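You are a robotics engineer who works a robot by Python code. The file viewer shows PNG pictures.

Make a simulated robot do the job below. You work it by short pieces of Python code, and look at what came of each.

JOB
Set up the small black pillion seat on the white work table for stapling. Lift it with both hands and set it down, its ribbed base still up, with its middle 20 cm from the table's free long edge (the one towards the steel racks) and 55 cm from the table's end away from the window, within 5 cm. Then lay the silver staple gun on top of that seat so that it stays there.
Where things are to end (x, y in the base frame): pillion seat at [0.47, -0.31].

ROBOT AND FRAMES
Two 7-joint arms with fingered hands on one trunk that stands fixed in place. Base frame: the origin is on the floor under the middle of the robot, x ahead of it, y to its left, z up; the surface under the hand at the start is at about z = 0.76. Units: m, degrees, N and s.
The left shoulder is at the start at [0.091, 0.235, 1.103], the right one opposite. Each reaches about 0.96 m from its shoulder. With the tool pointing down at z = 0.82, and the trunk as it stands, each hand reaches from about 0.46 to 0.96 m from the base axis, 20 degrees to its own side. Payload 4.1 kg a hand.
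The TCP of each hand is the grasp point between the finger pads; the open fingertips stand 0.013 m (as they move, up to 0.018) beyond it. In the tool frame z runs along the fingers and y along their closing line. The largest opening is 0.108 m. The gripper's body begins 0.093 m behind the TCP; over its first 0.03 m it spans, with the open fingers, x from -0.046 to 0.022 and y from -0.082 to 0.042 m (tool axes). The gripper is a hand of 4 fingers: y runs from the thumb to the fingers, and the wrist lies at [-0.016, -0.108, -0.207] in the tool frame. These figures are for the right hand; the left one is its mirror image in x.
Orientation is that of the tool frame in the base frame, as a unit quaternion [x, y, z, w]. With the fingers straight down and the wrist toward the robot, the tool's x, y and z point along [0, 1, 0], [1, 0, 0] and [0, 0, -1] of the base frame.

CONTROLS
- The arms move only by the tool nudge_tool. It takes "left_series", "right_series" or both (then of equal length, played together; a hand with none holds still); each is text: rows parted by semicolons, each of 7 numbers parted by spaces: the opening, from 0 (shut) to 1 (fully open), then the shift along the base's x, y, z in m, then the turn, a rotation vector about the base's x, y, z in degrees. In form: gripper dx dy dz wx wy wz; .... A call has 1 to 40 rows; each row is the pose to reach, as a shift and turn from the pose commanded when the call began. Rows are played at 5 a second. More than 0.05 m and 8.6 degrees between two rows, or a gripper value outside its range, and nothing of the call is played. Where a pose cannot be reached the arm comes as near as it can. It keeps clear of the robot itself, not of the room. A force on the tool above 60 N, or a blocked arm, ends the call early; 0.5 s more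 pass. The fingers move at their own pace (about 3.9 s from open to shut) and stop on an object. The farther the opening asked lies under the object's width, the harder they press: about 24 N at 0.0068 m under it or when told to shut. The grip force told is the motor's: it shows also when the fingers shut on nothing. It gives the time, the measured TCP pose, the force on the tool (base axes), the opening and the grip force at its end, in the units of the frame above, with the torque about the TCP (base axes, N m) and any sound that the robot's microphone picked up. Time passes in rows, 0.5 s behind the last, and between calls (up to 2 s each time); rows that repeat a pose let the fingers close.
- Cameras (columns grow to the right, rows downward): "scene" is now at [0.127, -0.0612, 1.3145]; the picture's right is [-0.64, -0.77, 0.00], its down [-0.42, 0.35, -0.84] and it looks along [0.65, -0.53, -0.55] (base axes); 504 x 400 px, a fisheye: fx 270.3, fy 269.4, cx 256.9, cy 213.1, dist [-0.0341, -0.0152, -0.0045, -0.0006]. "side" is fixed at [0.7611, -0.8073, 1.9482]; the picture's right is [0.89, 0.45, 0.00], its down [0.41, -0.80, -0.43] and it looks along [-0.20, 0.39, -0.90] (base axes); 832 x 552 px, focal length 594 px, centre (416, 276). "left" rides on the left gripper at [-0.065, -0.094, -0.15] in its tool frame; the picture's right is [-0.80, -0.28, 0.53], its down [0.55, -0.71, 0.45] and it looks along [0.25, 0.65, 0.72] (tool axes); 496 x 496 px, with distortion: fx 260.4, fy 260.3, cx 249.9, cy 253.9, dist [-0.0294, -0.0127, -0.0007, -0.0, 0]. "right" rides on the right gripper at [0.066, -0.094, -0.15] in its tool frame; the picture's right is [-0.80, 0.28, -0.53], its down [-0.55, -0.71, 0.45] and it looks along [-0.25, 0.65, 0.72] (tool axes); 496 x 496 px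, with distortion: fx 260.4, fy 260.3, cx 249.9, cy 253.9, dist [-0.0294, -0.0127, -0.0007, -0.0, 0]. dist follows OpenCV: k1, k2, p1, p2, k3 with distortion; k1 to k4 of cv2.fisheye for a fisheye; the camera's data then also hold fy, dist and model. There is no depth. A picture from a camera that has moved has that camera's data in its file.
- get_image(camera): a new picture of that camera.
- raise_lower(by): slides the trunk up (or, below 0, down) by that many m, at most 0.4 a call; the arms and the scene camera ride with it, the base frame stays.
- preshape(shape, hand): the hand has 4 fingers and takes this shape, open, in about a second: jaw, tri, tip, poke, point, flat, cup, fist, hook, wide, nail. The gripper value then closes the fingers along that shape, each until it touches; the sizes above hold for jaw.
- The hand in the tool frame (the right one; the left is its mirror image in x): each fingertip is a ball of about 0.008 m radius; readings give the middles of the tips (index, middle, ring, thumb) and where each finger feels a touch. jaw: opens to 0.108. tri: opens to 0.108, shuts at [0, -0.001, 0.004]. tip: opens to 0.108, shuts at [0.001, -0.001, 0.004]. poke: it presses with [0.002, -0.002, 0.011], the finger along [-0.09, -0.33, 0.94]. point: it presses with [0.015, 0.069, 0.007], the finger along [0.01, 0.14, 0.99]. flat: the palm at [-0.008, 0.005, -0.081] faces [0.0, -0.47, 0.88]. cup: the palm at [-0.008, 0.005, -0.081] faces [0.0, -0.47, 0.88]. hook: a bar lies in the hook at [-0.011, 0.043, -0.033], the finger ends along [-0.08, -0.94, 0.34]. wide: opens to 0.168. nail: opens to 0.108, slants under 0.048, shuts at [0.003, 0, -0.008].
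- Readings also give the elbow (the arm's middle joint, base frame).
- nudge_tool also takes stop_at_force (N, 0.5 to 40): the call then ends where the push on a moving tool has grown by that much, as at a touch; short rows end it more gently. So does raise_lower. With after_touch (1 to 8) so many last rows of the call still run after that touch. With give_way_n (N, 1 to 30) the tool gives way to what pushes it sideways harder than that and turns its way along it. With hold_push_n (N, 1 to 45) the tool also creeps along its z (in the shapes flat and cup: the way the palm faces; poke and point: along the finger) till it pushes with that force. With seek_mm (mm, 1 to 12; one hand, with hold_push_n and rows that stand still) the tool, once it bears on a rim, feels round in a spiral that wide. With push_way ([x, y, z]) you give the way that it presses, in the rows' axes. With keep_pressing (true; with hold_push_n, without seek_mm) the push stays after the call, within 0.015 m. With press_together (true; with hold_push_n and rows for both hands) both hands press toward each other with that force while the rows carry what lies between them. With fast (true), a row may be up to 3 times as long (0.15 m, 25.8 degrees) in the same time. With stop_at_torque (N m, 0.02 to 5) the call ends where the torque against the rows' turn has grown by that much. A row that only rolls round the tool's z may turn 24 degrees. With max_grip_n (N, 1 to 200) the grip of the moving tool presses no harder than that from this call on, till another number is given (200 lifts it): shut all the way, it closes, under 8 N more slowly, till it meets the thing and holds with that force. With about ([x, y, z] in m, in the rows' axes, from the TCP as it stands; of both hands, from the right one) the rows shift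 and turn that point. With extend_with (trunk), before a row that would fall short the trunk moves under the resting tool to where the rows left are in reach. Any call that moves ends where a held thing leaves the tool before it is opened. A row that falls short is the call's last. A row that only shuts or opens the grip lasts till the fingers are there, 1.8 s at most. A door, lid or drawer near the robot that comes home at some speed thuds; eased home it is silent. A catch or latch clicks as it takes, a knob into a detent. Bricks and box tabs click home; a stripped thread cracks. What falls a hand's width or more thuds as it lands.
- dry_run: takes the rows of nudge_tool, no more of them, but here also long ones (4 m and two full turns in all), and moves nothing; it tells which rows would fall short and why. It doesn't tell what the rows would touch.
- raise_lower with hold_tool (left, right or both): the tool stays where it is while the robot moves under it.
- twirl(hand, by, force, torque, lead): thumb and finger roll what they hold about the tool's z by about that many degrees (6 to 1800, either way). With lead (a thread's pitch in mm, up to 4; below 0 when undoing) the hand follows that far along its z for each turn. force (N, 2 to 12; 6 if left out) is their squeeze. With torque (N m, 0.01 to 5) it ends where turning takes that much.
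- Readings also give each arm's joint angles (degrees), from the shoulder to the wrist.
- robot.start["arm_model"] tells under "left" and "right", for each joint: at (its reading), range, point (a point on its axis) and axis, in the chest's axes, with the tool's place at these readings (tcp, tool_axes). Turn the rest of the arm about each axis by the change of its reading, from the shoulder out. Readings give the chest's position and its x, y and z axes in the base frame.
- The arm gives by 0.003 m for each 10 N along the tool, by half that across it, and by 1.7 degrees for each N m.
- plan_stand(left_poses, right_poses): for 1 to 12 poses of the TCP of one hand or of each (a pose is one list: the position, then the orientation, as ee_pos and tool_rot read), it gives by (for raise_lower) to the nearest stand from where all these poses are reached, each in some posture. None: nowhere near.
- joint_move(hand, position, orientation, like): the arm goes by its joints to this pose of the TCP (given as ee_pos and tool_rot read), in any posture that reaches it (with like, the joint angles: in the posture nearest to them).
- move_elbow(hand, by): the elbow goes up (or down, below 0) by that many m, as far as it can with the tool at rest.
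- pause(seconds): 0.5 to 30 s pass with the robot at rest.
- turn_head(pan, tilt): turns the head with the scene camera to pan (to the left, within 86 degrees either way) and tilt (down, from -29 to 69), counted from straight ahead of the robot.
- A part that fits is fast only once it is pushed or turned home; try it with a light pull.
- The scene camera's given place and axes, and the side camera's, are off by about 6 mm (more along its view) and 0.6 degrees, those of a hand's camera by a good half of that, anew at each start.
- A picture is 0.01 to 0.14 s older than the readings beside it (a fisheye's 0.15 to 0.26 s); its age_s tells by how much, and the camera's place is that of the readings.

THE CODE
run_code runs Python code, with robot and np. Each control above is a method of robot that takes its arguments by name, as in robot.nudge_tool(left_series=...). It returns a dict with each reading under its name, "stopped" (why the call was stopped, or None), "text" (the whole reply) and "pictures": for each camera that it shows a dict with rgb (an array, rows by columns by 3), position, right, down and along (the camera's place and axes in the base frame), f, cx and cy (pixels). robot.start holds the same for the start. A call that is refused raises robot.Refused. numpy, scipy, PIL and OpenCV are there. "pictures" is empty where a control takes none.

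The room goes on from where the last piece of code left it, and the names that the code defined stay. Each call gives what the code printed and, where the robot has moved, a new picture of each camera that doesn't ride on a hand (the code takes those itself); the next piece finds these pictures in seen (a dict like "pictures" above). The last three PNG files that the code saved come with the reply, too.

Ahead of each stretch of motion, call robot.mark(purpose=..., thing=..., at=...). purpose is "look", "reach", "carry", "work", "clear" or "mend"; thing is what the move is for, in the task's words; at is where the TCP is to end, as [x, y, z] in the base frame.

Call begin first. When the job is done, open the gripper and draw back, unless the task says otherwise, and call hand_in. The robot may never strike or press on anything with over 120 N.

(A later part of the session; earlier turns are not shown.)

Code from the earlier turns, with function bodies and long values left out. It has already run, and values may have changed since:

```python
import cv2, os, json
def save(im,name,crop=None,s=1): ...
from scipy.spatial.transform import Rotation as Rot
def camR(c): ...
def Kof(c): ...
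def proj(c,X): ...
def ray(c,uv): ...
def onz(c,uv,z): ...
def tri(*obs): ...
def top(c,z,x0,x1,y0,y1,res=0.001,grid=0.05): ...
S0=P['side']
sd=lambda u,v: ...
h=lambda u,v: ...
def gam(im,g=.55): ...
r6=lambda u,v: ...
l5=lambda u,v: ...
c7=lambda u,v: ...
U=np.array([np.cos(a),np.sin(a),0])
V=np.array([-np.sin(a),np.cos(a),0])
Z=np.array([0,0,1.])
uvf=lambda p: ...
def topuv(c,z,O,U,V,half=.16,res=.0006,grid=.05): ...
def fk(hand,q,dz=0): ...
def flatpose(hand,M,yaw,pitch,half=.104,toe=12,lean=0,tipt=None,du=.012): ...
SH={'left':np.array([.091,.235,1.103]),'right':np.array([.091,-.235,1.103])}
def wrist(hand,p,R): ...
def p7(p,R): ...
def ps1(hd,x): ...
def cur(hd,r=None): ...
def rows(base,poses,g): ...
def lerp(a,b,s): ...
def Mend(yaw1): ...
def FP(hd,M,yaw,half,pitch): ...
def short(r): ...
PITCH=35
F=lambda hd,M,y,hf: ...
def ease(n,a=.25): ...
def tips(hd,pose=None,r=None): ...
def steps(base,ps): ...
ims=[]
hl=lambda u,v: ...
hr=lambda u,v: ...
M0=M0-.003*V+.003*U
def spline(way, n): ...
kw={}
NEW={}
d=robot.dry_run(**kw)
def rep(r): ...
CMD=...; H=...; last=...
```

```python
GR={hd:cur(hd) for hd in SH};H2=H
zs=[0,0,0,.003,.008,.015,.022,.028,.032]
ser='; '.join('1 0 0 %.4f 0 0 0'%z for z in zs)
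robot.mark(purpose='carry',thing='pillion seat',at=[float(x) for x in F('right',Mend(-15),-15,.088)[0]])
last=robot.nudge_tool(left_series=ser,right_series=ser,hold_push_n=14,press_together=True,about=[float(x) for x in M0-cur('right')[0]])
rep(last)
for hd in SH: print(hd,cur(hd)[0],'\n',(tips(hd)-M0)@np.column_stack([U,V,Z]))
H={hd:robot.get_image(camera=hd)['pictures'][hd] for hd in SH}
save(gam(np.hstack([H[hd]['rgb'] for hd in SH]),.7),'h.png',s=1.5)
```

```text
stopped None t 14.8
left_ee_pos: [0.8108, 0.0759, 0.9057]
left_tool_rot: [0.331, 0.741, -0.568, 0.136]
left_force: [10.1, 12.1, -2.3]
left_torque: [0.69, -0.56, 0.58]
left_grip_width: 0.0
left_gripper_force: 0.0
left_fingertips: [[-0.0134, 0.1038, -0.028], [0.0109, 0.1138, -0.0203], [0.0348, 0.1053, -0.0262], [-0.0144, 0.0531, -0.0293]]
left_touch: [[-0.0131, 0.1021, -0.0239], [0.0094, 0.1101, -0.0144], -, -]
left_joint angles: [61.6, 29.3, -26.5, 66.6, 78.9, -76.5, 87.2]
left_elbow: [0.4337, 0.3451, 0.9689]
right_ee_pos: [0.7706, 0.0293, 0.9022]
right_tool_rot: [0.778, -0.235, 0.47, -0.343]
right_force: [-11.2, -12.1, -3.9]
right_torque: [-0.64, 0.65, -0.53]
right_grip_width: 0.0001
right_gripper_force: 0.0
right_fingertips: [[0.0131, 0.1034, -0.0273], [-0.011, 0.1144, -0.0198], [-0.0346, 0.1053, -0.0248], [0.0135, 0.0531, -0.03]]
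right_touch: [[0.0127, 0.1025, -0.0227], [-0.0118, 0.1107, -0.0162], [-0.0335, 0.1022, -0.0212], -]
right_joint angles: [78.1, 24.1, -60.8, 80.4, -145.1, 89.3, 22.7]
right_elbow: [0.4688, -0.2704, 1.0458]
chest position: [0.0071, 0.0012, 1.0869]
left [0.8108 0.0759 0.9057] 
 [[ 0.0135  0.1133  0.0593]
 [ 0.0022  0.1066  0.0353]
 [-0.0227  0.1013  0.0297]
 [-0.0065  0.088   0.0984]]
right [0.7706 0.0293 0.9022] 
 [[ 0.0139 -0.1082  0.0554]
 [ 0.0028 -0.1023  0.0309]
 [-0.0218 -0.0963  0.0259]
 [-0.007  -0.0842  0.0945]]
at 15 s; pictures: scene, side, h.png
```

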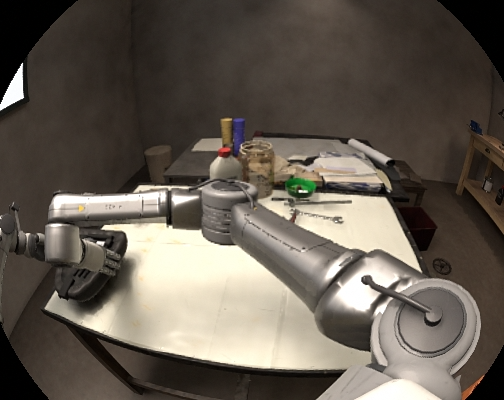

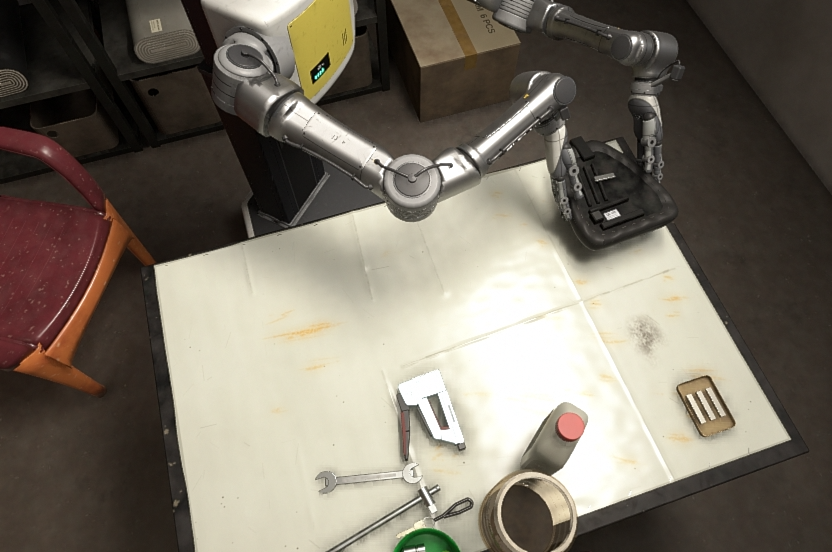

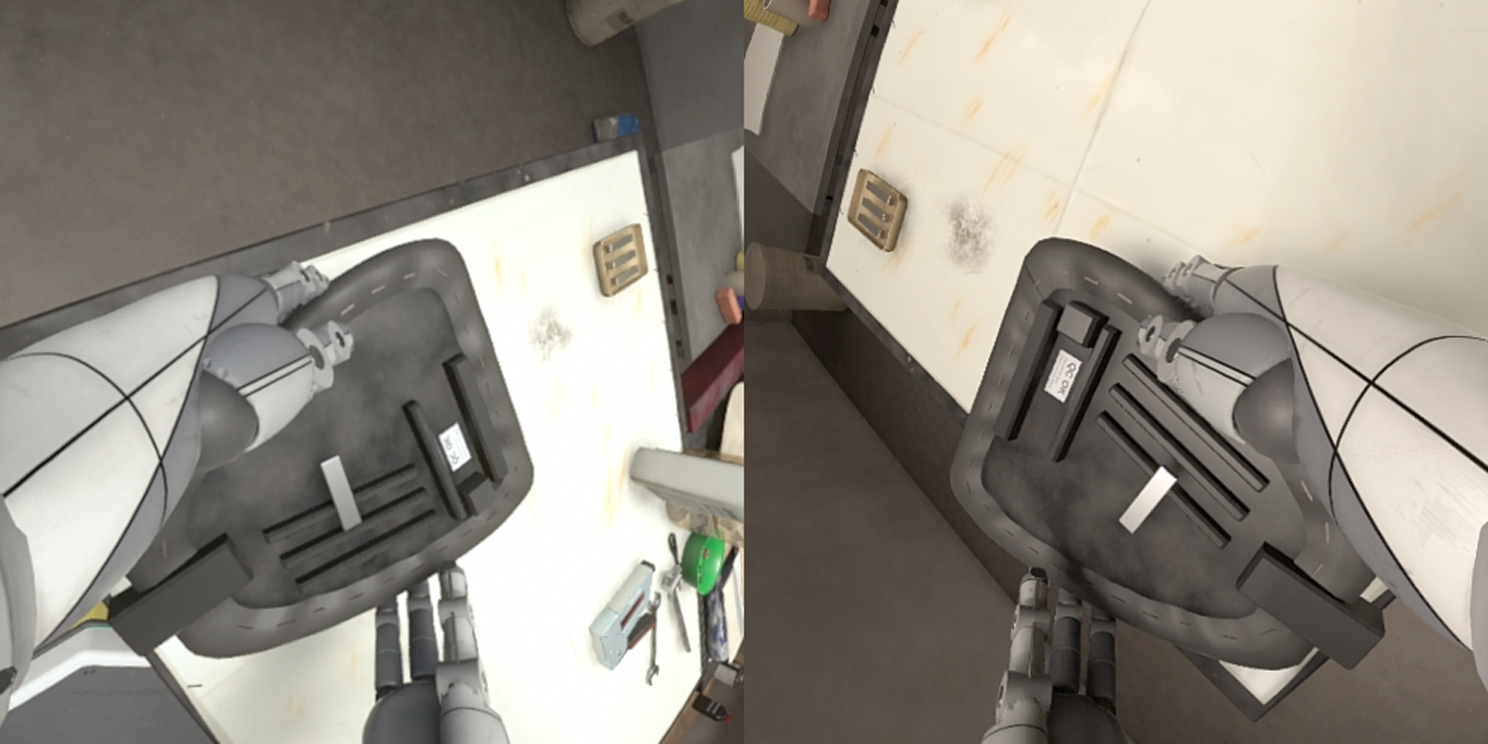

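```python
Mc=M0+Z*.031+V*.002
yaw1=-15;U1=np.array([np.cos(np.radians(yaw1)),np.sin(np.radians(yaw1)),0]);V1=np.cross(Z,U1)
ME=np.array([.47,-.31,M0[2]])+.010*U1
D=ME-Mc;print(D)
s=list(ease(24,.3))+[1]*4
tt=np.arange(1,29)
from scipy.interpolate import PchipInterpolator as PC
zz=PC([0,6,14,22,26,28],[0,.026,.030,0.002,-.024,-.031])(tt)
carry=[(np.array([D[0]*a,D[1]*a,z]),26*a) for a,z in zip(s,zz)]
ser='; '.join('1 %.4f %.4f %.4f 0 0 %.2f'%(*d,w) for d,w in carry)
kw={}
for hd in SH:
    p,R=cur(hd);ps=[]
    for d,w in carry:
        Rz=Rot.from_euler('z',w,degrees=True).as_matrix();ps.append((Mc+d+Rz@(p-Mc),Rz@R))
    kw[hd+'_series']=rows(cur(hd),ps,1);print(steps(cur(hd),ps),ps[-1][0])
print(robot.dry_run(**kw)['text'])
try: print(robot.dry_run(left_series=ser,right_series=ser,about=[float(x) for x in Mc-cur('right')[0]])['text'])
except Exception as e: print(e)
```

```text
[-0.3297 -0.349  -0.031 ]
(np.float64(0.029583751150739548), np.float64(1.5476190476190503)) [ 0.4636 -0.2765  0.8747]
(np.float64(0.029112515812665024), np.float64(1.5476190476190534)) [ 0.4479 -0.336   0.8712]
every row is in reach
left fingertips at the last pose, as now bent (base frame): [[0.517, -0.219, 0.811], [0.504, -0.223, 0.788], [0.478, -0.221, 0.783], [0.49, -0.236, 0.852]]
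right fingertips at the last pose, as now bent (base frame): [[0.471, -0.415, 0.811], [0.462, -0.406, 0.787], [0.439, -0.394, 0.782], [0.456, -0.388, 0.851]]
every row is in reach
left fingertips at the last pose, as now bent (base frame): [[0.524, -0.222, 0.811], [0.51, -0.226, 0.788], [0.485, -0.225, 0.783], [0.497, -0.239, 0.852]]
right fingertips at the last pose, as now bent (base frame): [[0.471, -0.415, 0.811], [0.462, -0.406, 0.787], [0.439, -0.394, 0.782], [0.456, -0.388, 0.851]]
at 15 s; pictures: scene, side
```

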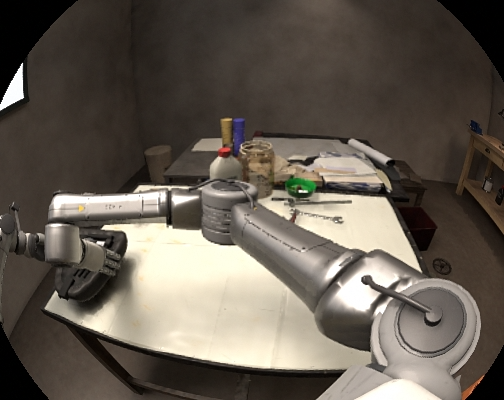

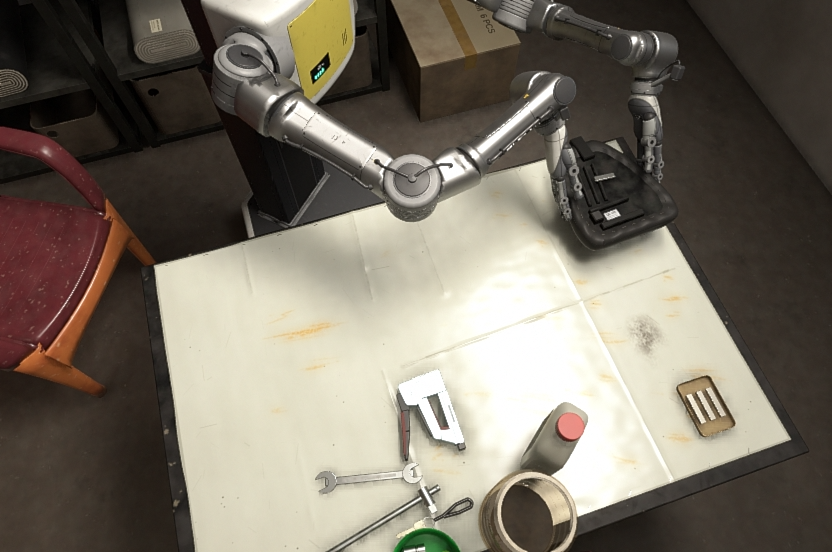

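```python
robot.mark(purpose='carry',thing='pillion seat',at=[0.448,-0.336,0.871])
last=robot.nudge_tool(left_series=ser,right_series=ser,hold_push_n=14,press_together=True,about=[float(x) for x in Mc-cur('right')[0]])
rep(last)
for hd in SH: print(hd,cur(hd)[0],'\n',(tips(hd)-ME)@np.column_stack([U1,V1,Z]))
H={hd:robot.get_image(camera=hd)['pictures'][hd] for hd in SH}
save(gam(np.hstack([H[hd]['rgb'] for hd in SH]),.7),'h.png',s=1.5)
T0=np.array([.47,-.31,0])
save(np.hstack([gam(topuv(H[hd],.816,T0,U1,V1,res=.0005)) for hd in SH]),'t.png')
```

```text
stopped None t 21.1
left_ee_pos: [0.4523, -0.3111, 0.8597]
left_tool_rot: [0.161, 0.792, -0.532, 0.253]
left_force: [-2.4, 1.2, 11.1]
left_torque: [0.81, -0.02, 0.18]
left_grip_width: 0.1039
left_gripper_force: 0.1
left_fingertips: [[-0.0125, 0.1043, -0.027], [0.0122, 0.1143, -0.0207], [0.0318, 0.1031, -0.0238], [-0.0144, 0.0531, -0.0293]]
left_touch: [-, -, [0.0355, 0.1114, -0.0203], -]
left_joint angles: [43.9, -7.9, -67.4, 108.8, 7.2, -91.3, 173.3]
left_elbow: [0.3287, 0.1231, 0.816]
right_ee_pos: [0.453, -0.313, 0.8562]
right_tool_rot: [0.809, -0.047, 0.378, -0.447]
right_force: [-3.3, 0.2, 12.2]
right_torque: [-0.78, 0.47, -0.26]
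right_grip_width: 0.0001
right_gripper_force: 0.0
right_fingertips: [[0.0127, 0.1048, -0.0266], [-0.0116, 0.1142, -0.0206], [-0.0299, 0.1023, -0.0218], [0.0135, 0.0531, -0.03]]
right_touch: [-, -, [-0.0344, 0.1097, -0.02], -]
right_joint angles: [36.0, 105.4, -57.1, 142.5, -144.1, 35.5, 14.9]
right_elbow: [0.1169, -0.6105, 1.1858]
chest position: [0.0002, -0.0019, 1.0866]
left [ 0.4523 -0.3111  0.8597] 
 [[ 0.0131  0.0723  0.0107]
 [ 0.0006  0.0666 -0.0129]
 [-0.0209  0.0591 -0.0147]
 [-0.0073  0.0488  0.0515]]
right [ 0.453  -0.313   0.8562] 
 [[ 0.015  -0.0854  0.0072]
 [ 0.0023 -0.0799 -0.0156]
 [-0.0176 -0.0709 -0.0167]
 [-0.0069 -0.0622  0.048 ]]
at 21 s; pictures: scene, side, h.png, t.png
```

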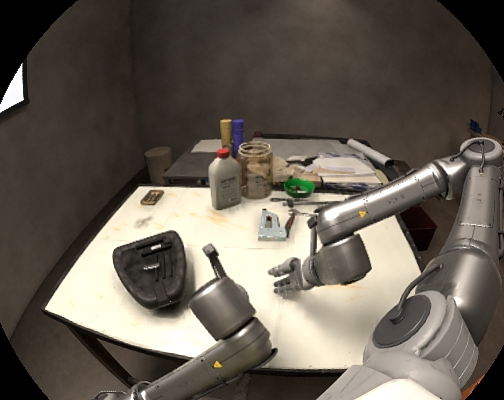

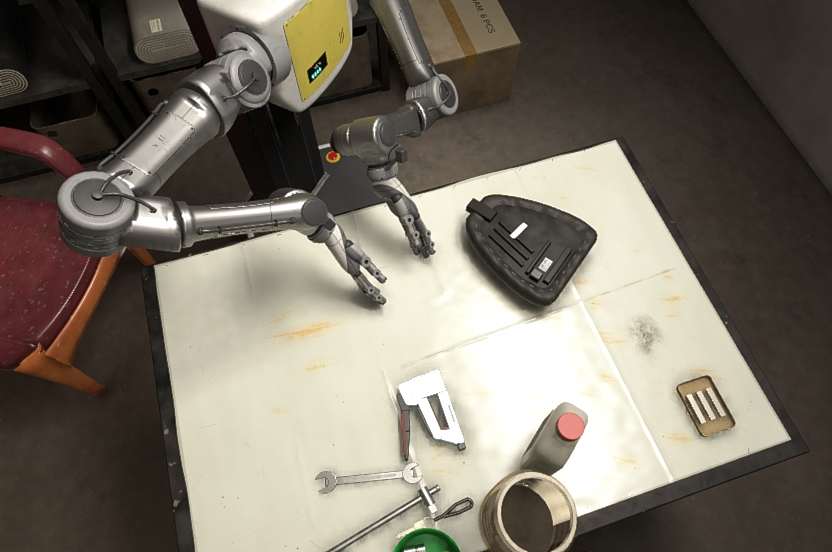

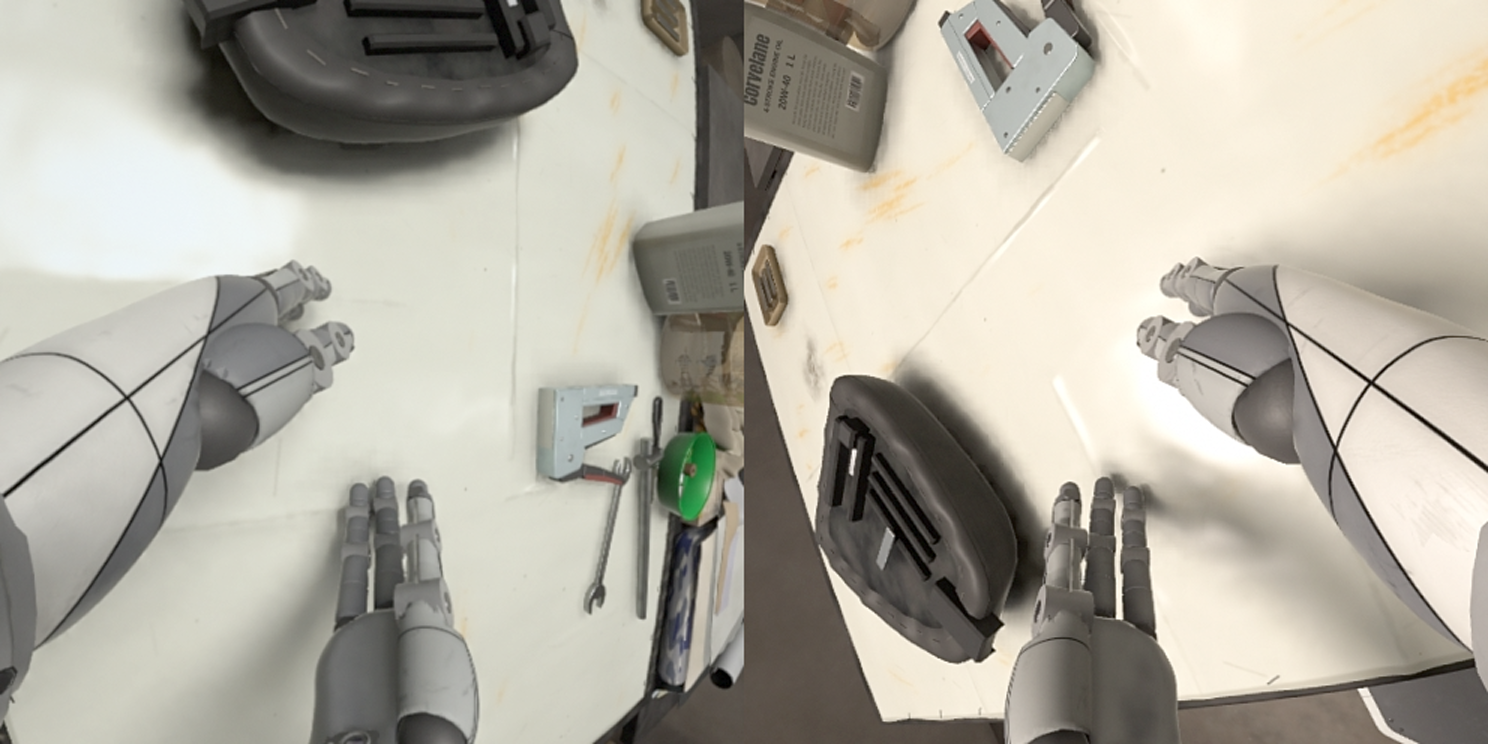

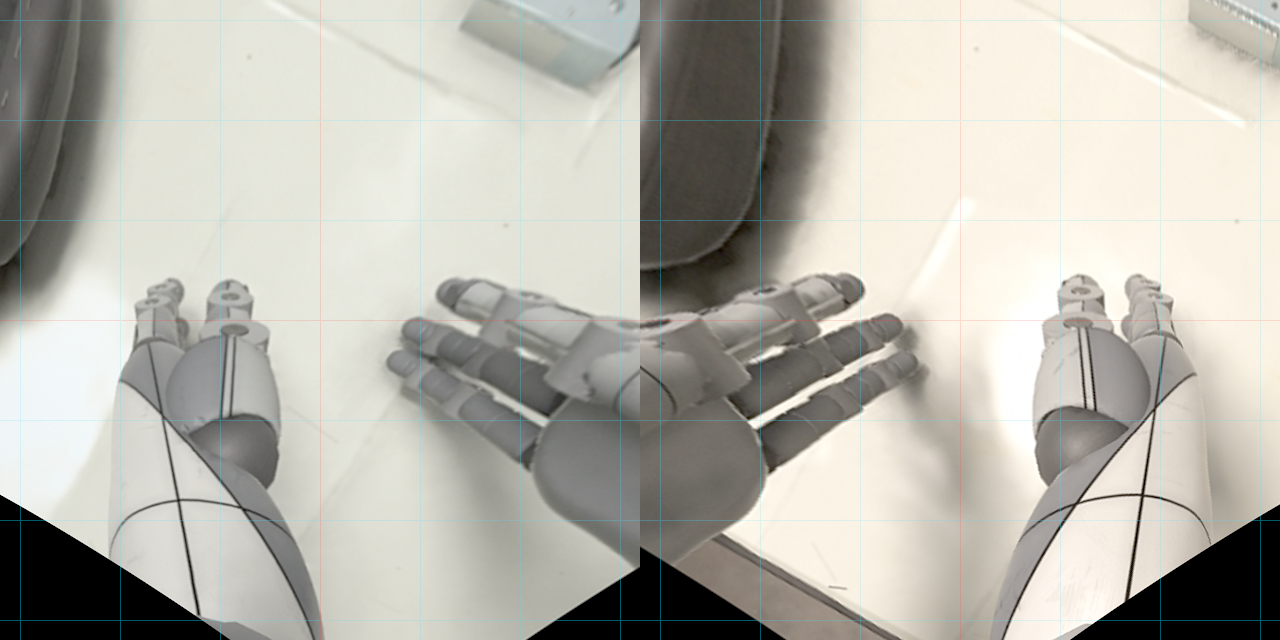

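```python
print([l for l in last['text'].split('\n') if any(k in l for k in('clock','_shape','joints allow','sound'))],list(last.keys()))
S3=seen['side'];H3=H
print('label',tri((S3,(545,264)),(H['right'],hr(853,461))))
print('metal',tri((S3,(519,231)),(H['right'],hr(885,549))))
lab=onz(S3,(545,264),.819);met=onz(S3,(519,231),.831);lab0=onz(S0,sd(427,571),.819);met0=onz(S0,sd(396,380),.831)
ang=lambda d:np.degrees(np.arctan2(d[1],d[0]))
dy=ang(lab-met)-ang(lab0-met0);yaw2=-41+dy
M2=(lab+met)/2+Rot.from_euler('z',dy,degrees=True).apply(M0-(lab0+met0)/2);print(yaw2,M2)
def UV(y): 
    u=np.array([np.cos(np.radians(y)),np.sin(np.radians(y)),0]);return u,np.cross(Z,u)
U2,V2=UV(yaw2)
ims=[gam(topuv(S3,.816,M2,U2,V2)),gam(topuv(S0,.816,M0,U,V)),gam(topuv(H['left'],.816,M2,U2,V2)),gam(topuv(H['right'],.816,M2,U2,V2))]
save(np.vstack([np.hstack(ims[:2]),np.hstack(ims[2:])]),'t.png')
```

```text
['clock: 21.1', 'left_shape: flat', 'right_shape: flat', "left joints allow a turn about the tool's z of: [250.0, 0.0]", "right joints allow a turn about the tool's z of: [270.0, 0.0]"] ['stopped', 'text', 'clock', 'left_ee_pos', 'left_tool_rot', 'left_force', 'left_torque', 'left_grip_width', 'left_gripper_force', 'left_shape', 'left_fingertips', 'left_touch', 'left_joint angles', 'left_elbow', 'right_ee_pos', 'right_tool_rot', 'right_force', 'right_torque', 'right_grip_width', 'right_gripper_force', 'right_shape', 'right_fingertips', 'right_touch', 'right_joint angles', 'right_elbow', "left joints allow a turn about the tool's z of", "right joints allow a turn about the tool's z of", 'trunk travel left (down, up)', 'chest position', 'chest axes', 'head pan, tilt', 'pictures']
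label (array([ 0.7476, -0.1794,  0.8261]), [[-0.2, 1.0], [-0.6, 1.5]])
metal (array([ 0.6675, -0.132 ,  0.8348]), [[0.0, -0.3], [0.2, -0.5]])
-8.939255049303554 [ 0.7016 -0.1372  0.785 ]
at 21 s; pictures: t.png
```

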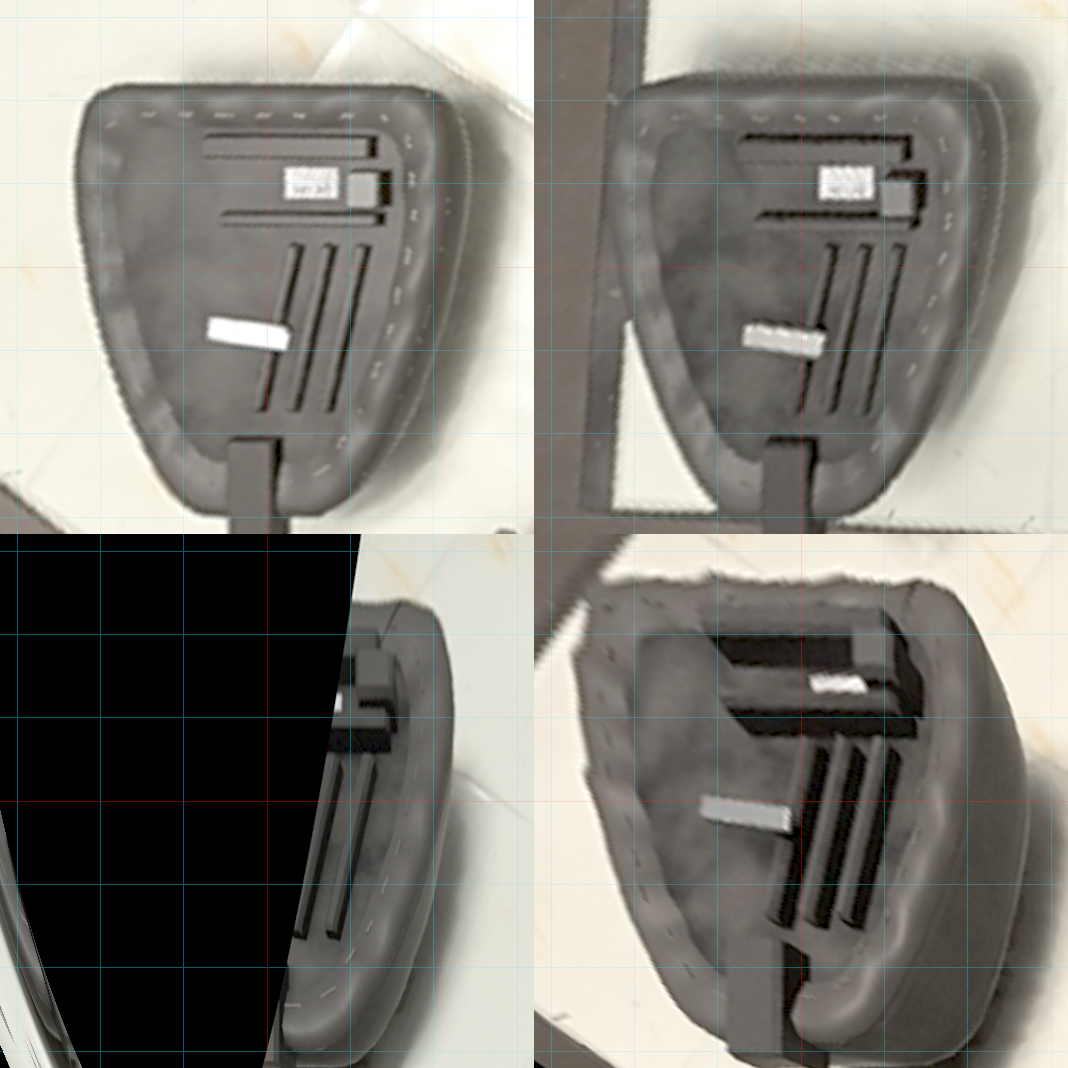

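```python
M2[2]=.781
def F2(hd,M,yaw,half,pitch=32,lean=10):
    s=1 if hd=='right' else -1
    return flatpose(hd,M,yaw,pitch,half=half,toe=12,lean=lean,tipt=np.array([-.011*s,.115,-.0214]),du=.014)
def approach(hd,**k):
    c=cur(hd);pre=F2(hd,M2+Z*.068-U2*.012,yaw2,.127,**k)
    if hd=='left':
        way=[c,(c[0]+Z*.13,c[1]),(lerp(c,pre,.3)[0]*[1,1,0]+Z*(c[0][2]+.125),lerp(c,pre,.5)[1]),(pre[0]+Z*.045-U2*.01,pre[1]),pre]
    else:
        way=[c,(c[0]+Z*.06,c[1]),(pre[0]+Z*.01-V2*.05-U2*.03,pre[1]),pre]
    return spline(way,18)
for pitch,lean in ((32,10),(30,12),(28,12)):
  for y1 in (-9,-13,-17,-21):
    kw={}
    for hd in SH:
        G=lambda M,y,hf:F2(hd,M,y,hf,pitch,lean)
        ME=np.array([.47,-.31,.781])+.01*UV(y1)[0]
        ps=approach(hd,pitch=pitch,lean=lean)+[G(M2,yaw2,.11),G(M2,yaw2,.08),G(M2+Z*.04,yaw2,.08),G((M2+ME)/2+Z*.05,(y1+yaw2)/2,.08),G(ME+Z*.03,y1,.08),G(ME,y1,.08),G(ME,y1,.125),G(ME+Z*.07,y1,.14)]
        kw[hd+'_series']=rows(cur(hd),ps,1)
    print(pitch,lean,y1,short(robot.dry_run(**kw)))
for hd in SH:
    ps=approach(hd);print(steps(cur(hd),ps));print(np.array([np.r_[(tips(hd,x)[2]-M2*[1,1,0])@np.column_stack([U2,V2,Z])] for x in ps]))
```

```text
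32 10 -9 ['every row is in reach']
32 10 -13 ['every row is in reach']
32 10 -17 ['every row is in reach']
32 10 -21 ['every row is in reach']
30 12 -9 ['every row is in reach']
30 12 -13 ['every row is in reach']
30 12 -17 ['every row is in reach']
30 12 -21 ['every row is in reach']
28 12 -9 ['every row is in reach']
28 12 -13 ['every row is in reach']
28 12 -17 ['every row is in reach']
28 12 -21 ['every row is in reach']
(np.float64(0.039062996473543186), np.float64(0.8584638231741737))
[[-0.2065 -0.1468  0.7746]
 [-0.2062 -0.1463  0.7866]
 [-0.2048 -0.1441  0.8045]
 [-0.2009 -0.1381  0.8257]
 [-0.1931 -0.126   0.8465]
 [-0.1818 -0.1083  0.8622]
 [-0.1674 -0.0859  0.8732]
 [-0.1505 -0.0594  0.8803]
 [-0.1316 -0.0299  0.8841]
 [-0.1113  0.0015  0.8852]
 [-0.0907  0.0332  0.884 ]
 [-0.0708  0.0636  0.8806]
 [-0.0525  0.0906  0.8751]
 [-0.0377  0.1117  0.8678]
 [-0.0288  0.1233  0.8604]
 [-0.0245  0.128   0.8541]
 [-0.0229  0.1292  0.8499]
 [-0.0225  0.1292  0.8485]]
(np.float64(0.02453288599015122), np.float64(0.9810771320266365))
[[-0.217  -0.2764  0.7698]
 [-0.2165 -0.2761  0.7742]
 [-0.2144 -0.2748  0.7812]
 [-0.209  -0.2716  0.7905]
 [-0.1988 -0.2654  0.8013]
 [-0.1848 -0.2568  0.8114]
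 [-0.1682 -0.2463  0.8204]
 [-0.1496 -0.2342  0.8283]
 [-0.1298 -0.2209  0.8351]
 [-0.1095 -0.2068  0.8408]
 [-0.0895 -0.1922  0.8453]
 [-0.0704 -0.1775  0.8486]
 [-0.0531 -0.1631  0.8507]
 [-0.0386 -0.1496  0.8514]
 [-0.0292 -0.1395  0.8512]
 [-0.0238 -0.1328  0.8505]
 [-0.0212 -0.1289  0.8499]
 [-0.0204 -0.1277  0.8496]]
at 21 s; pictures: scene, side
```

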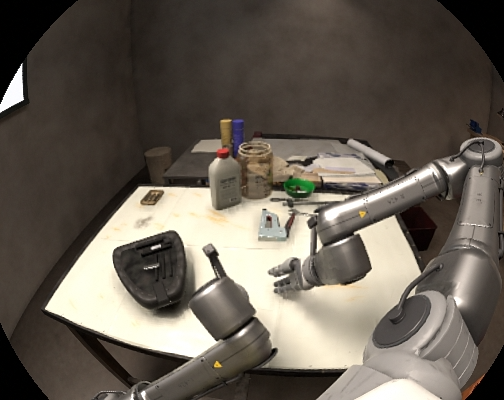

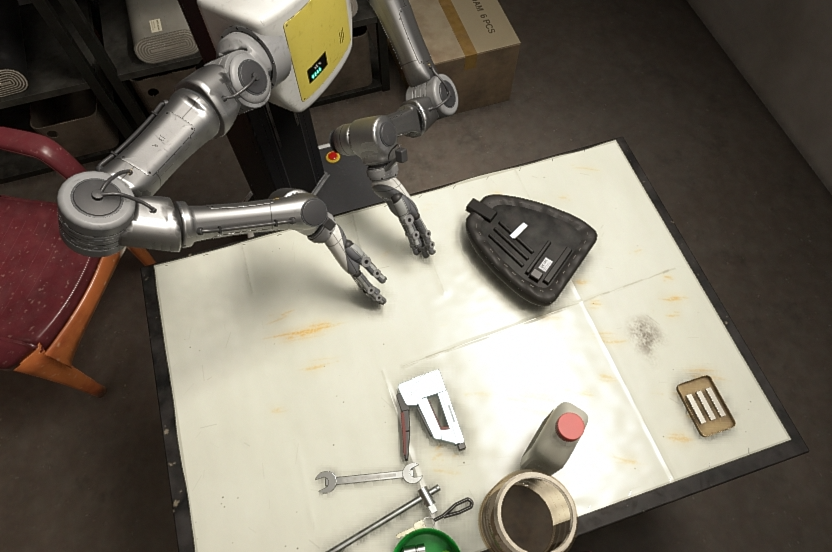

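```python
G=lambda hd,M,y,hf:F2(hd,M,y,hf,30,12)
kw={};CMD={}
for hd in SH:
    ps=approach(hd,pitch=30,lean=12);kw[hd+'_series']=rows(cur(hd),ps,1);CMD[hd]=ps[-1]
robot.mark(purpose='mend',thing='pillion seat',at=[float(x) for x in G('right',M2,yaw2,.105)[0]])
last=robot.nudge_tool(**kw);rep(last)
for hd in SH: print(hd,CMD[hd][0],cur(hd)[0],Rot.from_matrix(cur(hd)[1]@CMD[hd][1].T).as_rotvec(degrees=True),'\n',(tips(hd)-M2)@np.column_stack([U2,V2,Z]))
def look(M,U,V,z=.816):
    H={hd:robot.get_image(camera=hd)['pictures'][hd] for hd in SH}
    save(gam(np.hstack([H[hd]['rgb'] for hd in SH]),.7),'h.png',s=1.5)
    ims=[]
    for hd in SH:
        im=gam(topuv(H[hd],z,M,U,V,res=.0005))
        for h2 in SH:
            for t in tips(h2)[:3]:
                cv2.circle(im,(int((.16-(t-M)@V)/.0005),int((.16-(t-M)@U)/.0005)),16,(255,255,0),1)
        ims.append(im)
    save(np.hstack(ims),'t.png');return H
H4=look(M2,U2,V2)
```

```text
stopped None t 25.8
left_ee_pos: [0.6943, -0.0561, 0.94]
left_tool_rot: [0.09, 0.771, -0.579, 0.25]
left_force: [0.5, 0.5, 0.8]
left_torque: [-0.03, -0.02, 0.03]
left_grip_width: 0.1039
left_gripper_force: 0.1
left_fingertips: [[-0.0125, 0.1043, -0.027], [0.0122, 0.1143, -0.0207], [0.0357, 0.106, -0.0257], [-0.0144, 0.0531, -0.0293]]
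left_joint angles: [46.2, 15.9, -28.0, 109.5, 39.7, -85.5, 149.0]
left_elbow: [0.3786, 0.2865, 0.8555]
right_ee_pos: [0.6666, -0.2086, 0.945]
right_tool_rot: [0.772, -0.034, 0.34, -0.536]
right_force: [0.6, -0.8, 0.2]
right_torque: [0.01, -0.02, -0.01]
right_grip_width: 0.0001
right_gripper_force: 0.1
right_fingertips: [[0.0127, 0.1048, -0.0266], [-0.0116, 0.1142, -0.0206], [-0.0363, 0.104, -0.0253], [0.0135, 0.0531, -0.03]]
right_joint angles: [58.2, 76.8, -56.0, 107.5, -103.6, 41.4, -23.5]
right_elbow: [0.2826, -0.5679, 1.0976]
chest position: [0.0046, -0.0014, 1.0869]
left [ 0.6898 -0.0569  0.947 ] [ 0.6943 -0.0561  0.94  ] [-0.6265 -0.1435 -0.3149] 
 [[ 0.0181  0.1456  0.0822]
 [ 0.0041  0.1368  0.0604]
 [-0.0205  0.1315  0.0569]
 [-0.0005  0.1289  0.127 ]]
right [ 0.6658 -0.2101  0.947 ] [ 0.6666 -0.2086  0.945 ] [ 1.1364 -0.5653 -0.0504] 
 [[ 0.0147 -0.1419  0.0862]
 [ 0.0008 -0.1329  0.0652]
 [-0.0253 -0.1261  0.0627]
 [-0.0055 -0.126   0.1313]]
at 26 s; pictures: scene, side, h.png, t.png
```

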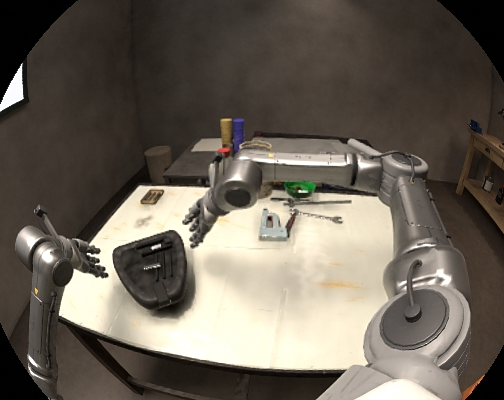

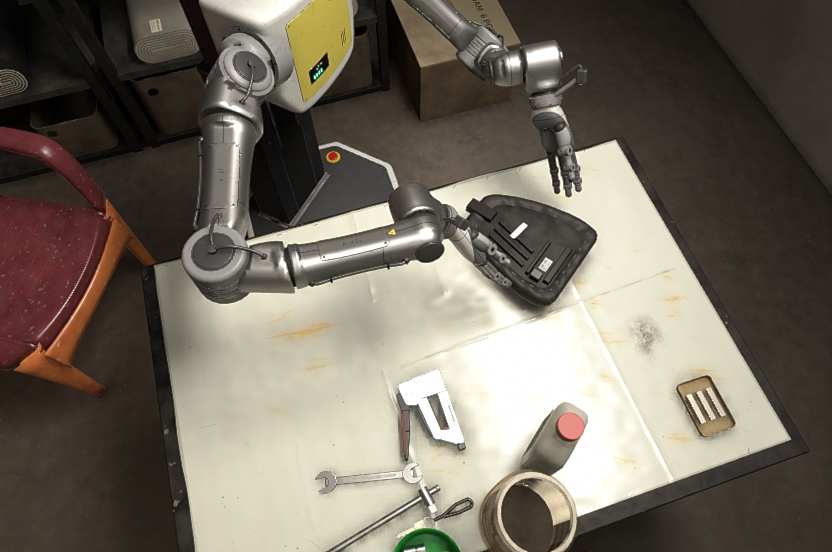

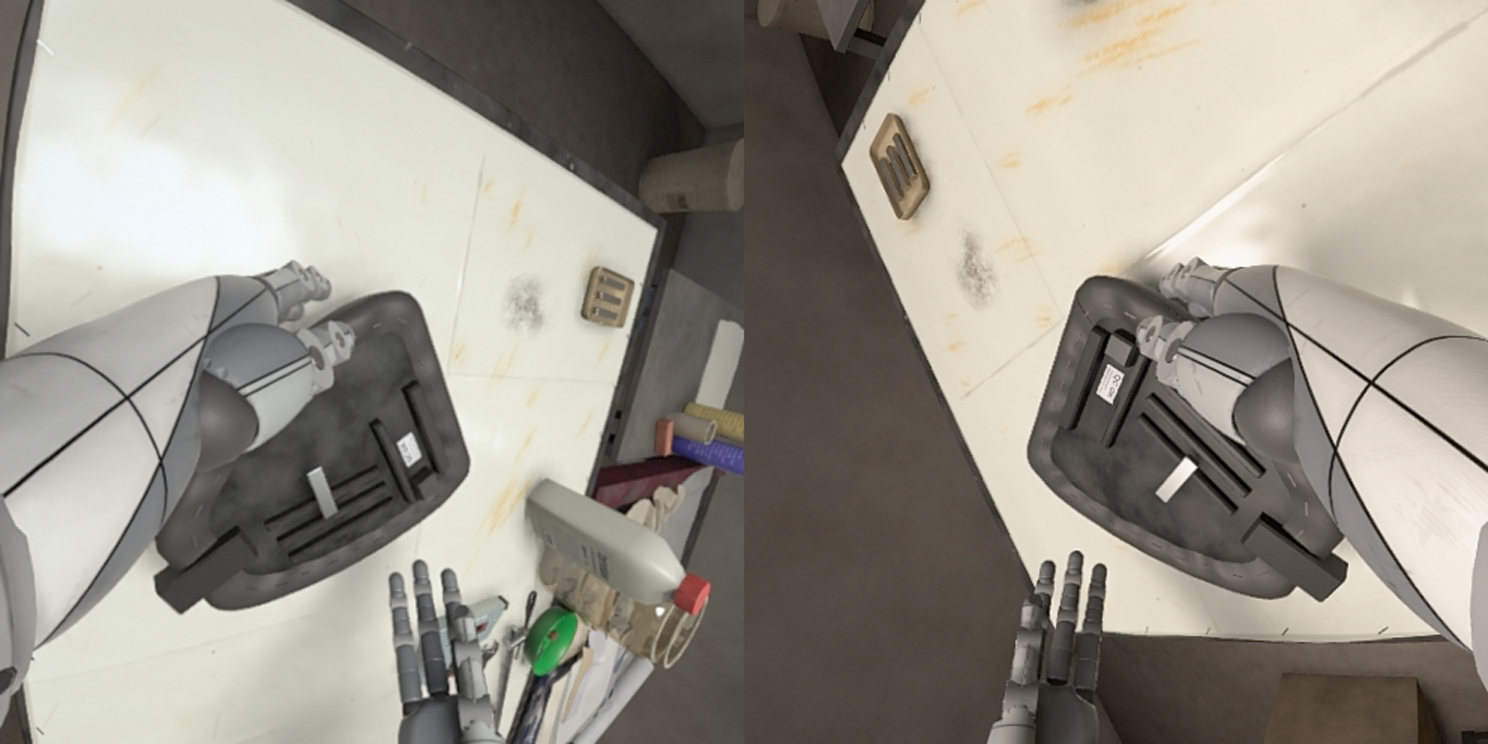

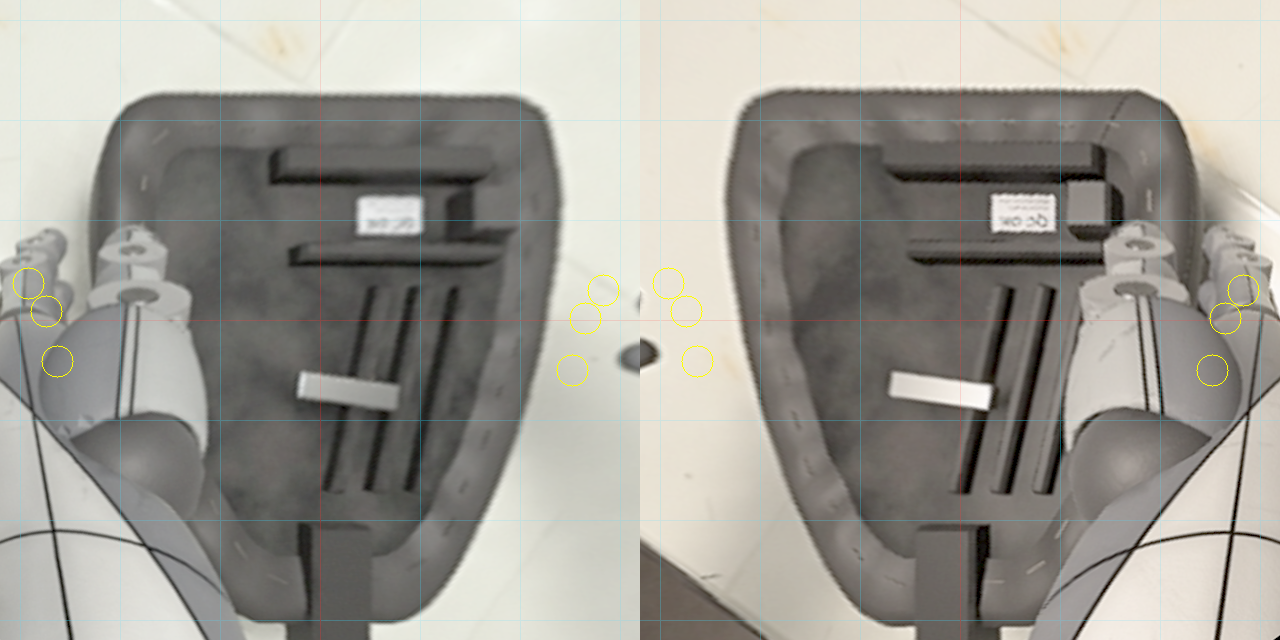

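```python
M2=M2-.005*U2-.002*V2
kw={};NEW={}
for hd in SH:
    ps=spline([cur(hd),G(hd,M2+Z*.004,yaw2,.126),G(hd,M2,yaw2,.103)],7)
    kw[hd+'_series']=rows(cur(hd),ps,1);NEW[hd]=ps[-1]
last=robot.nudge_tool(**kw);CMD=NEW
print(last['stopped'],last['left_force'],last['right_force'])
for hd in SH: print(hd,CMD[hd][0],cur(hd)[0],'\n',(tips(hd)-M2)@np.column_stack([U2,V2,Z]))
if last['stopped'] is None and max(np.linalg.norm(last[hd+'_force']) for hd in SH)<8:
    still='; '.join(['1 0 0 0 0 0 0']*10)
    last=robot.nudge_tool(left_series=still,right_series=still,hold_push_n=18,press_together=True,about=[float(x) for x in M2-cur('right')[0]])
    rep(last)
    for hd in SH: print(hd,CMD[hd][0],cur(hd)[0],'\n',(tips(hd)-M2)@np.column_stack([U2,V2,Z]))
H5=look(M2,U2,V2);sq=last
```

```text
None [-0.3, 0.2, 0.8] [-0.2, 0.0, -0.5]
left [ 0.6927 -0.0837  0.879 ] [ 0.6912 -0.0841  0.8824] 
 [[ 0.0236  0.12    0.0247]
 [ 0.0097  0.1111  0.0029]
 [-0.0148  0.1055 -0.0006]
 [ 0.0052  0.103   0.0695]]
right [ 0.6761 -0.1894  0.879 ] [ 0.6771 -0.189   0.8814] 
 [[ 0.0264 -0.1204  0.0236]
 [ 0.0123 -0.1119  0.0025]
 [-0.0139 -0.105   0.0001]
 [ 0.0066 -0.1036  0.0685]]
stopped None t 30.0
left_ee_pos: [0.6921, -0.1017, 0.8789]
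left_tool_rot: [0.087, 0.788, -0.552, 0.258]
left_force: [3.7, 19.4, -2.5]
left_mean force: [1.86, 10.31, -0.19]
left_torque: [1.45, -0.26, 0.38]
left_grip_width: 0.0
left_gripper_force: 0.0
left_fingertips: [[-0.0142, 0.1068, -0.03], [0.0113, 0.1164, -0.022], [0.0349, 0.1073, -0.0275], [-0.0144, 0.0531, -0.0293]]
left_touch: [[-0.0121, 0.104, -0.0259], [0.0106, 0.1131, -0.0192], [0.035, 0.1044, -0.0238], -]
left_joint angles: [43.8, 10.9, -35.2, 104.3, 30.0, -81.5, 150.3]
left_elbow: [0.3639, 0.2535, 0.8327]
right_ee_pos: [0.6799, -0.1726, 0.8763]
right_tool_rot: [0.794, -0.036, 0.336, -0.506]
right_force: [-3.7, -19.3, -4.2]
right_mean force: [-2.29, -11.12, -1.12]
right_torque: [-1.46, 0.28, -0.35]
right_grip_width: 0.0001
right_gripper_force: 0.0
right_fingertips: [[0.0135, 0.1053, -0.0277], [-0.0116, 0.1149, -0.0222], [-0.0355, 0.1058, -0.0271], [0.0135, 0.0531, -0.03]]
right_touch: [[0.0119, 0.1024, -0.0232], [-0.0116, 0.1113, -0.0191], [-0.0347, 0.1008, -0.026], -]
right_joint angles: [57.2, 67.7, -58.0, 105.9, -117.4, 46.3, -15.1]
right_elbow: [0.3188, -0.539, 1.0557]
chest position: [0.0048, -0.0023, 1.0869]
left [ 0.6927 -0.0837  0.879 ] [ 0.6921 -0.1017  0.8789] 
 [[ 0.0265  0.1118  0.0246]
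 [ 0.0127  0.1021  0.0018]
 [-0.0124  0.0963 -0.0011]
 [ 0.0077  0.0879  0.0689]]
right [ 0.6761 -0.1894  0.879 ] [ 0.6799 -0.1726  0.8763] 
 [[ 0.0253 -0.1097  0.0222]
 [ 0.0104 -0.1023  0.0003]
 [-0.0147 -0.096  -0.0027]
 [ 0.0057 -0.0889  0.066 ]]
at 30 s; pictures: scene, side, h.png, t.png
```

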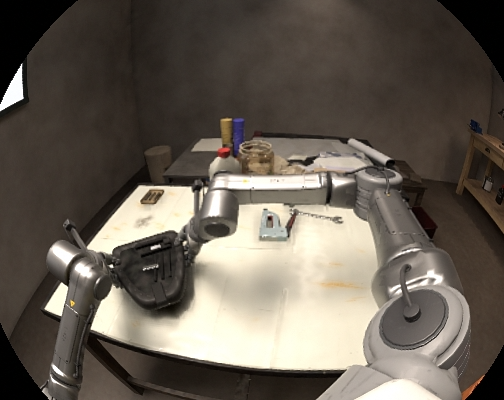

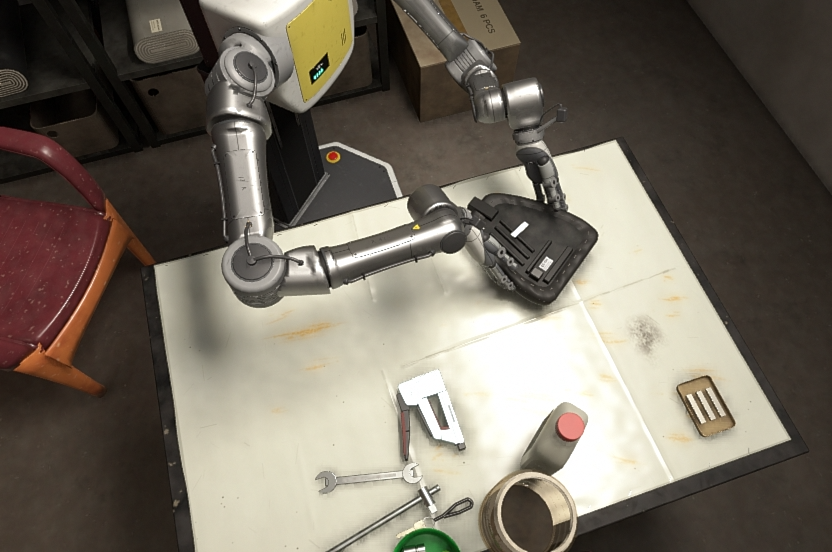

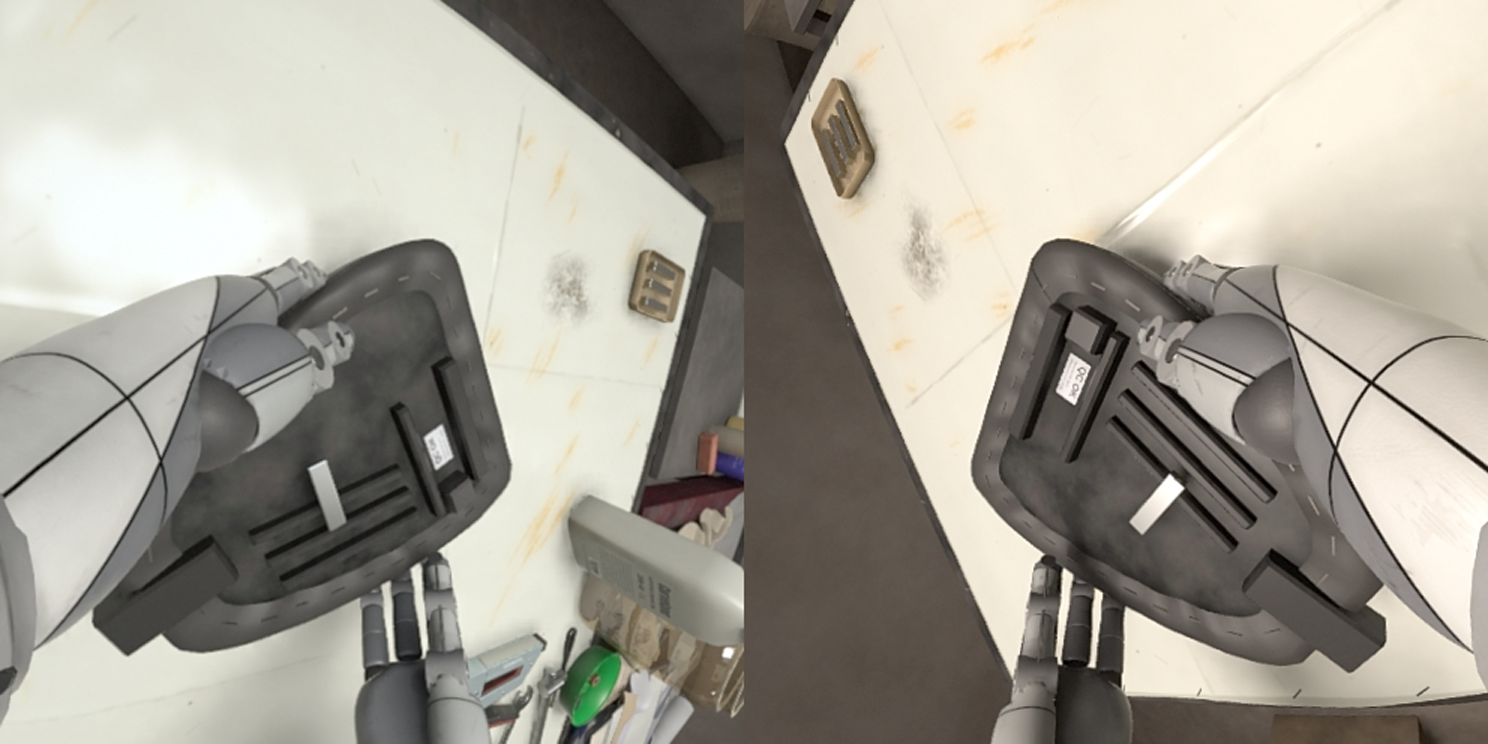

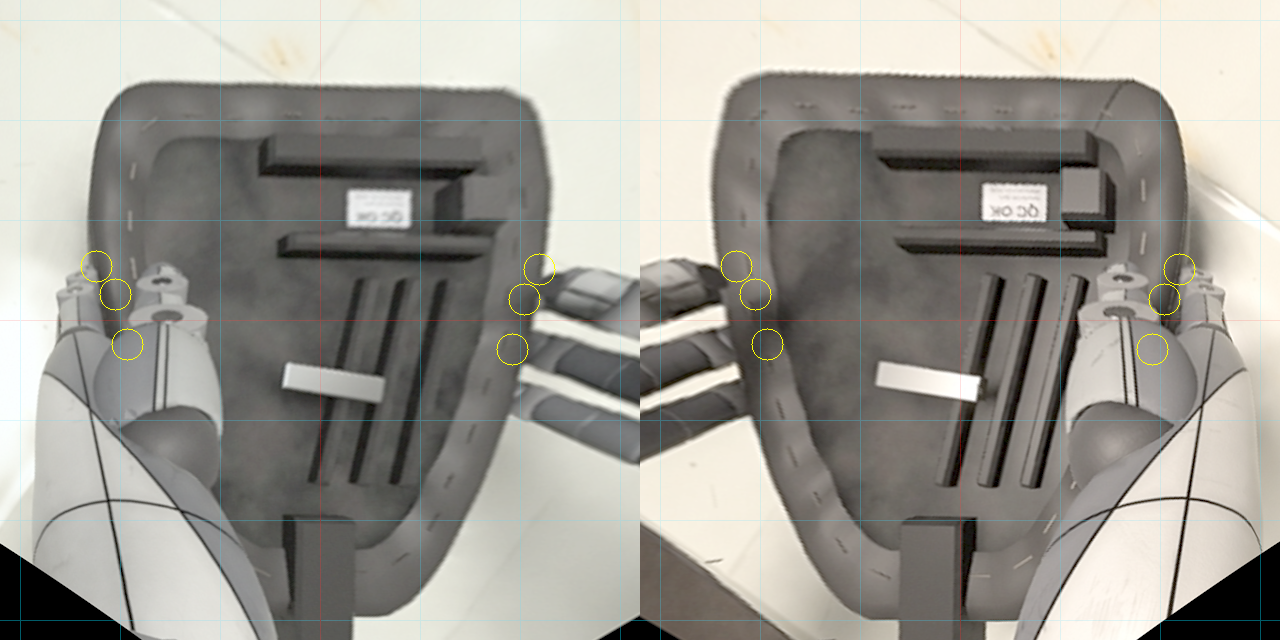

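```python
y1=-12;U1,V1=UV(y1);ME=np.array([.47,-.31,.781])+.008*U1
ser='; '.join('1 0 0 %.4f 0 0 0'%z for z in .04*ease(6,.3))
robot.mark(purpose='carry',thing='pillion seat',at=[float(x) for x in G('right',ME,y1,.087)[0]])
last=robot.nudge_tool(left_series=ser,right_series=ser)
rep(last)
for hd in SH: print(hd,cur(hd)[0],'\n',(tips(hd)-M2)@np.column_stack([U2,V2,Z]))
H6=look(M2,U2,V2,z=.856)
```

```text
stopped None t 31.7
left_ee_pos: [0.6939, -0.0998, 0.9176]
left_tool_rot: [0.086, 0.789, -0.55, 0.259]
left_force: [4.9, 21.4, -1.8]
left_torque: [1.62, -0.26, 0.51]
left_grip_width: 0.0
left_gripper_force: 0.0
left_fingertips: [[-0.0135, 0.104, -0.0271], [0.0108, 0.1145, -0.0198], [0.035, 0.1051, -0.0248], [-0.0144, 0.0531, -0.0293]]
left_touch: [[-0.0123, 0.1019, -0.0226], [0.0115, 0.1108, -0.0167], [0.0353, 0.101, -0.021], -]
left_joint angles: [47.4, 10.8, -33.1, 105.7, 31.7, -86.2, 151.6]
left_elbow: [0.3856, 0.2493, 0.8498]
right_ee_pos: [0.6798, -0.1735, 0.9156]
right_tool_rot: [0.796, -0.036, 0.336, -0.502]
right_force: [-4.6, -21.2, -5.0]
right_torque: [-1.61, 0.35, -0.48]
right_grip_width: 0.0001
right_gripper_force: 0.0
right_fingertips: [[0.0136, 0.1049, -0.0278], [-0.0107, 0.1155, -0.0213], [-0.0343, 0.1057, -0.0261], [0.0135, 0.0531, -0.03]]
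right_touch: [[0.0134, 0.1013, -0.0218], [-0.0107, 0.1101, -0.018], [-0.0344, 0.1001, -0.025], -]
right_joint angles: [60.4, 69.4, -56.5, 106.9, -113.5, 49.8, -15.9]
right_elbow: [0.3184, -0.543, 1.0775]
chest position: [0.0049, -0.0024, 1.087]
left [ 0.6939 -0.0998  0.9176] 
 [[ 0.0274  0.1105  0.0648]
 [ 0.0146  0.1021  0.042 ]
 [-0.0108  0.0954  0.0389]
 [ 0.009   0.0902  0.1077]]
right [ 0.6798 -0.1735  0.9156] 
 [[ 0.025  -0.1112  0.0625]
 [ 0.0116 -0.1038  0.0399]
 [-0.0134 -0.0972  0.0375]
 [ 0.0056 -0.0901  0.1057]]
at 32 s; pictures: scene, side, h.png, t.png
```

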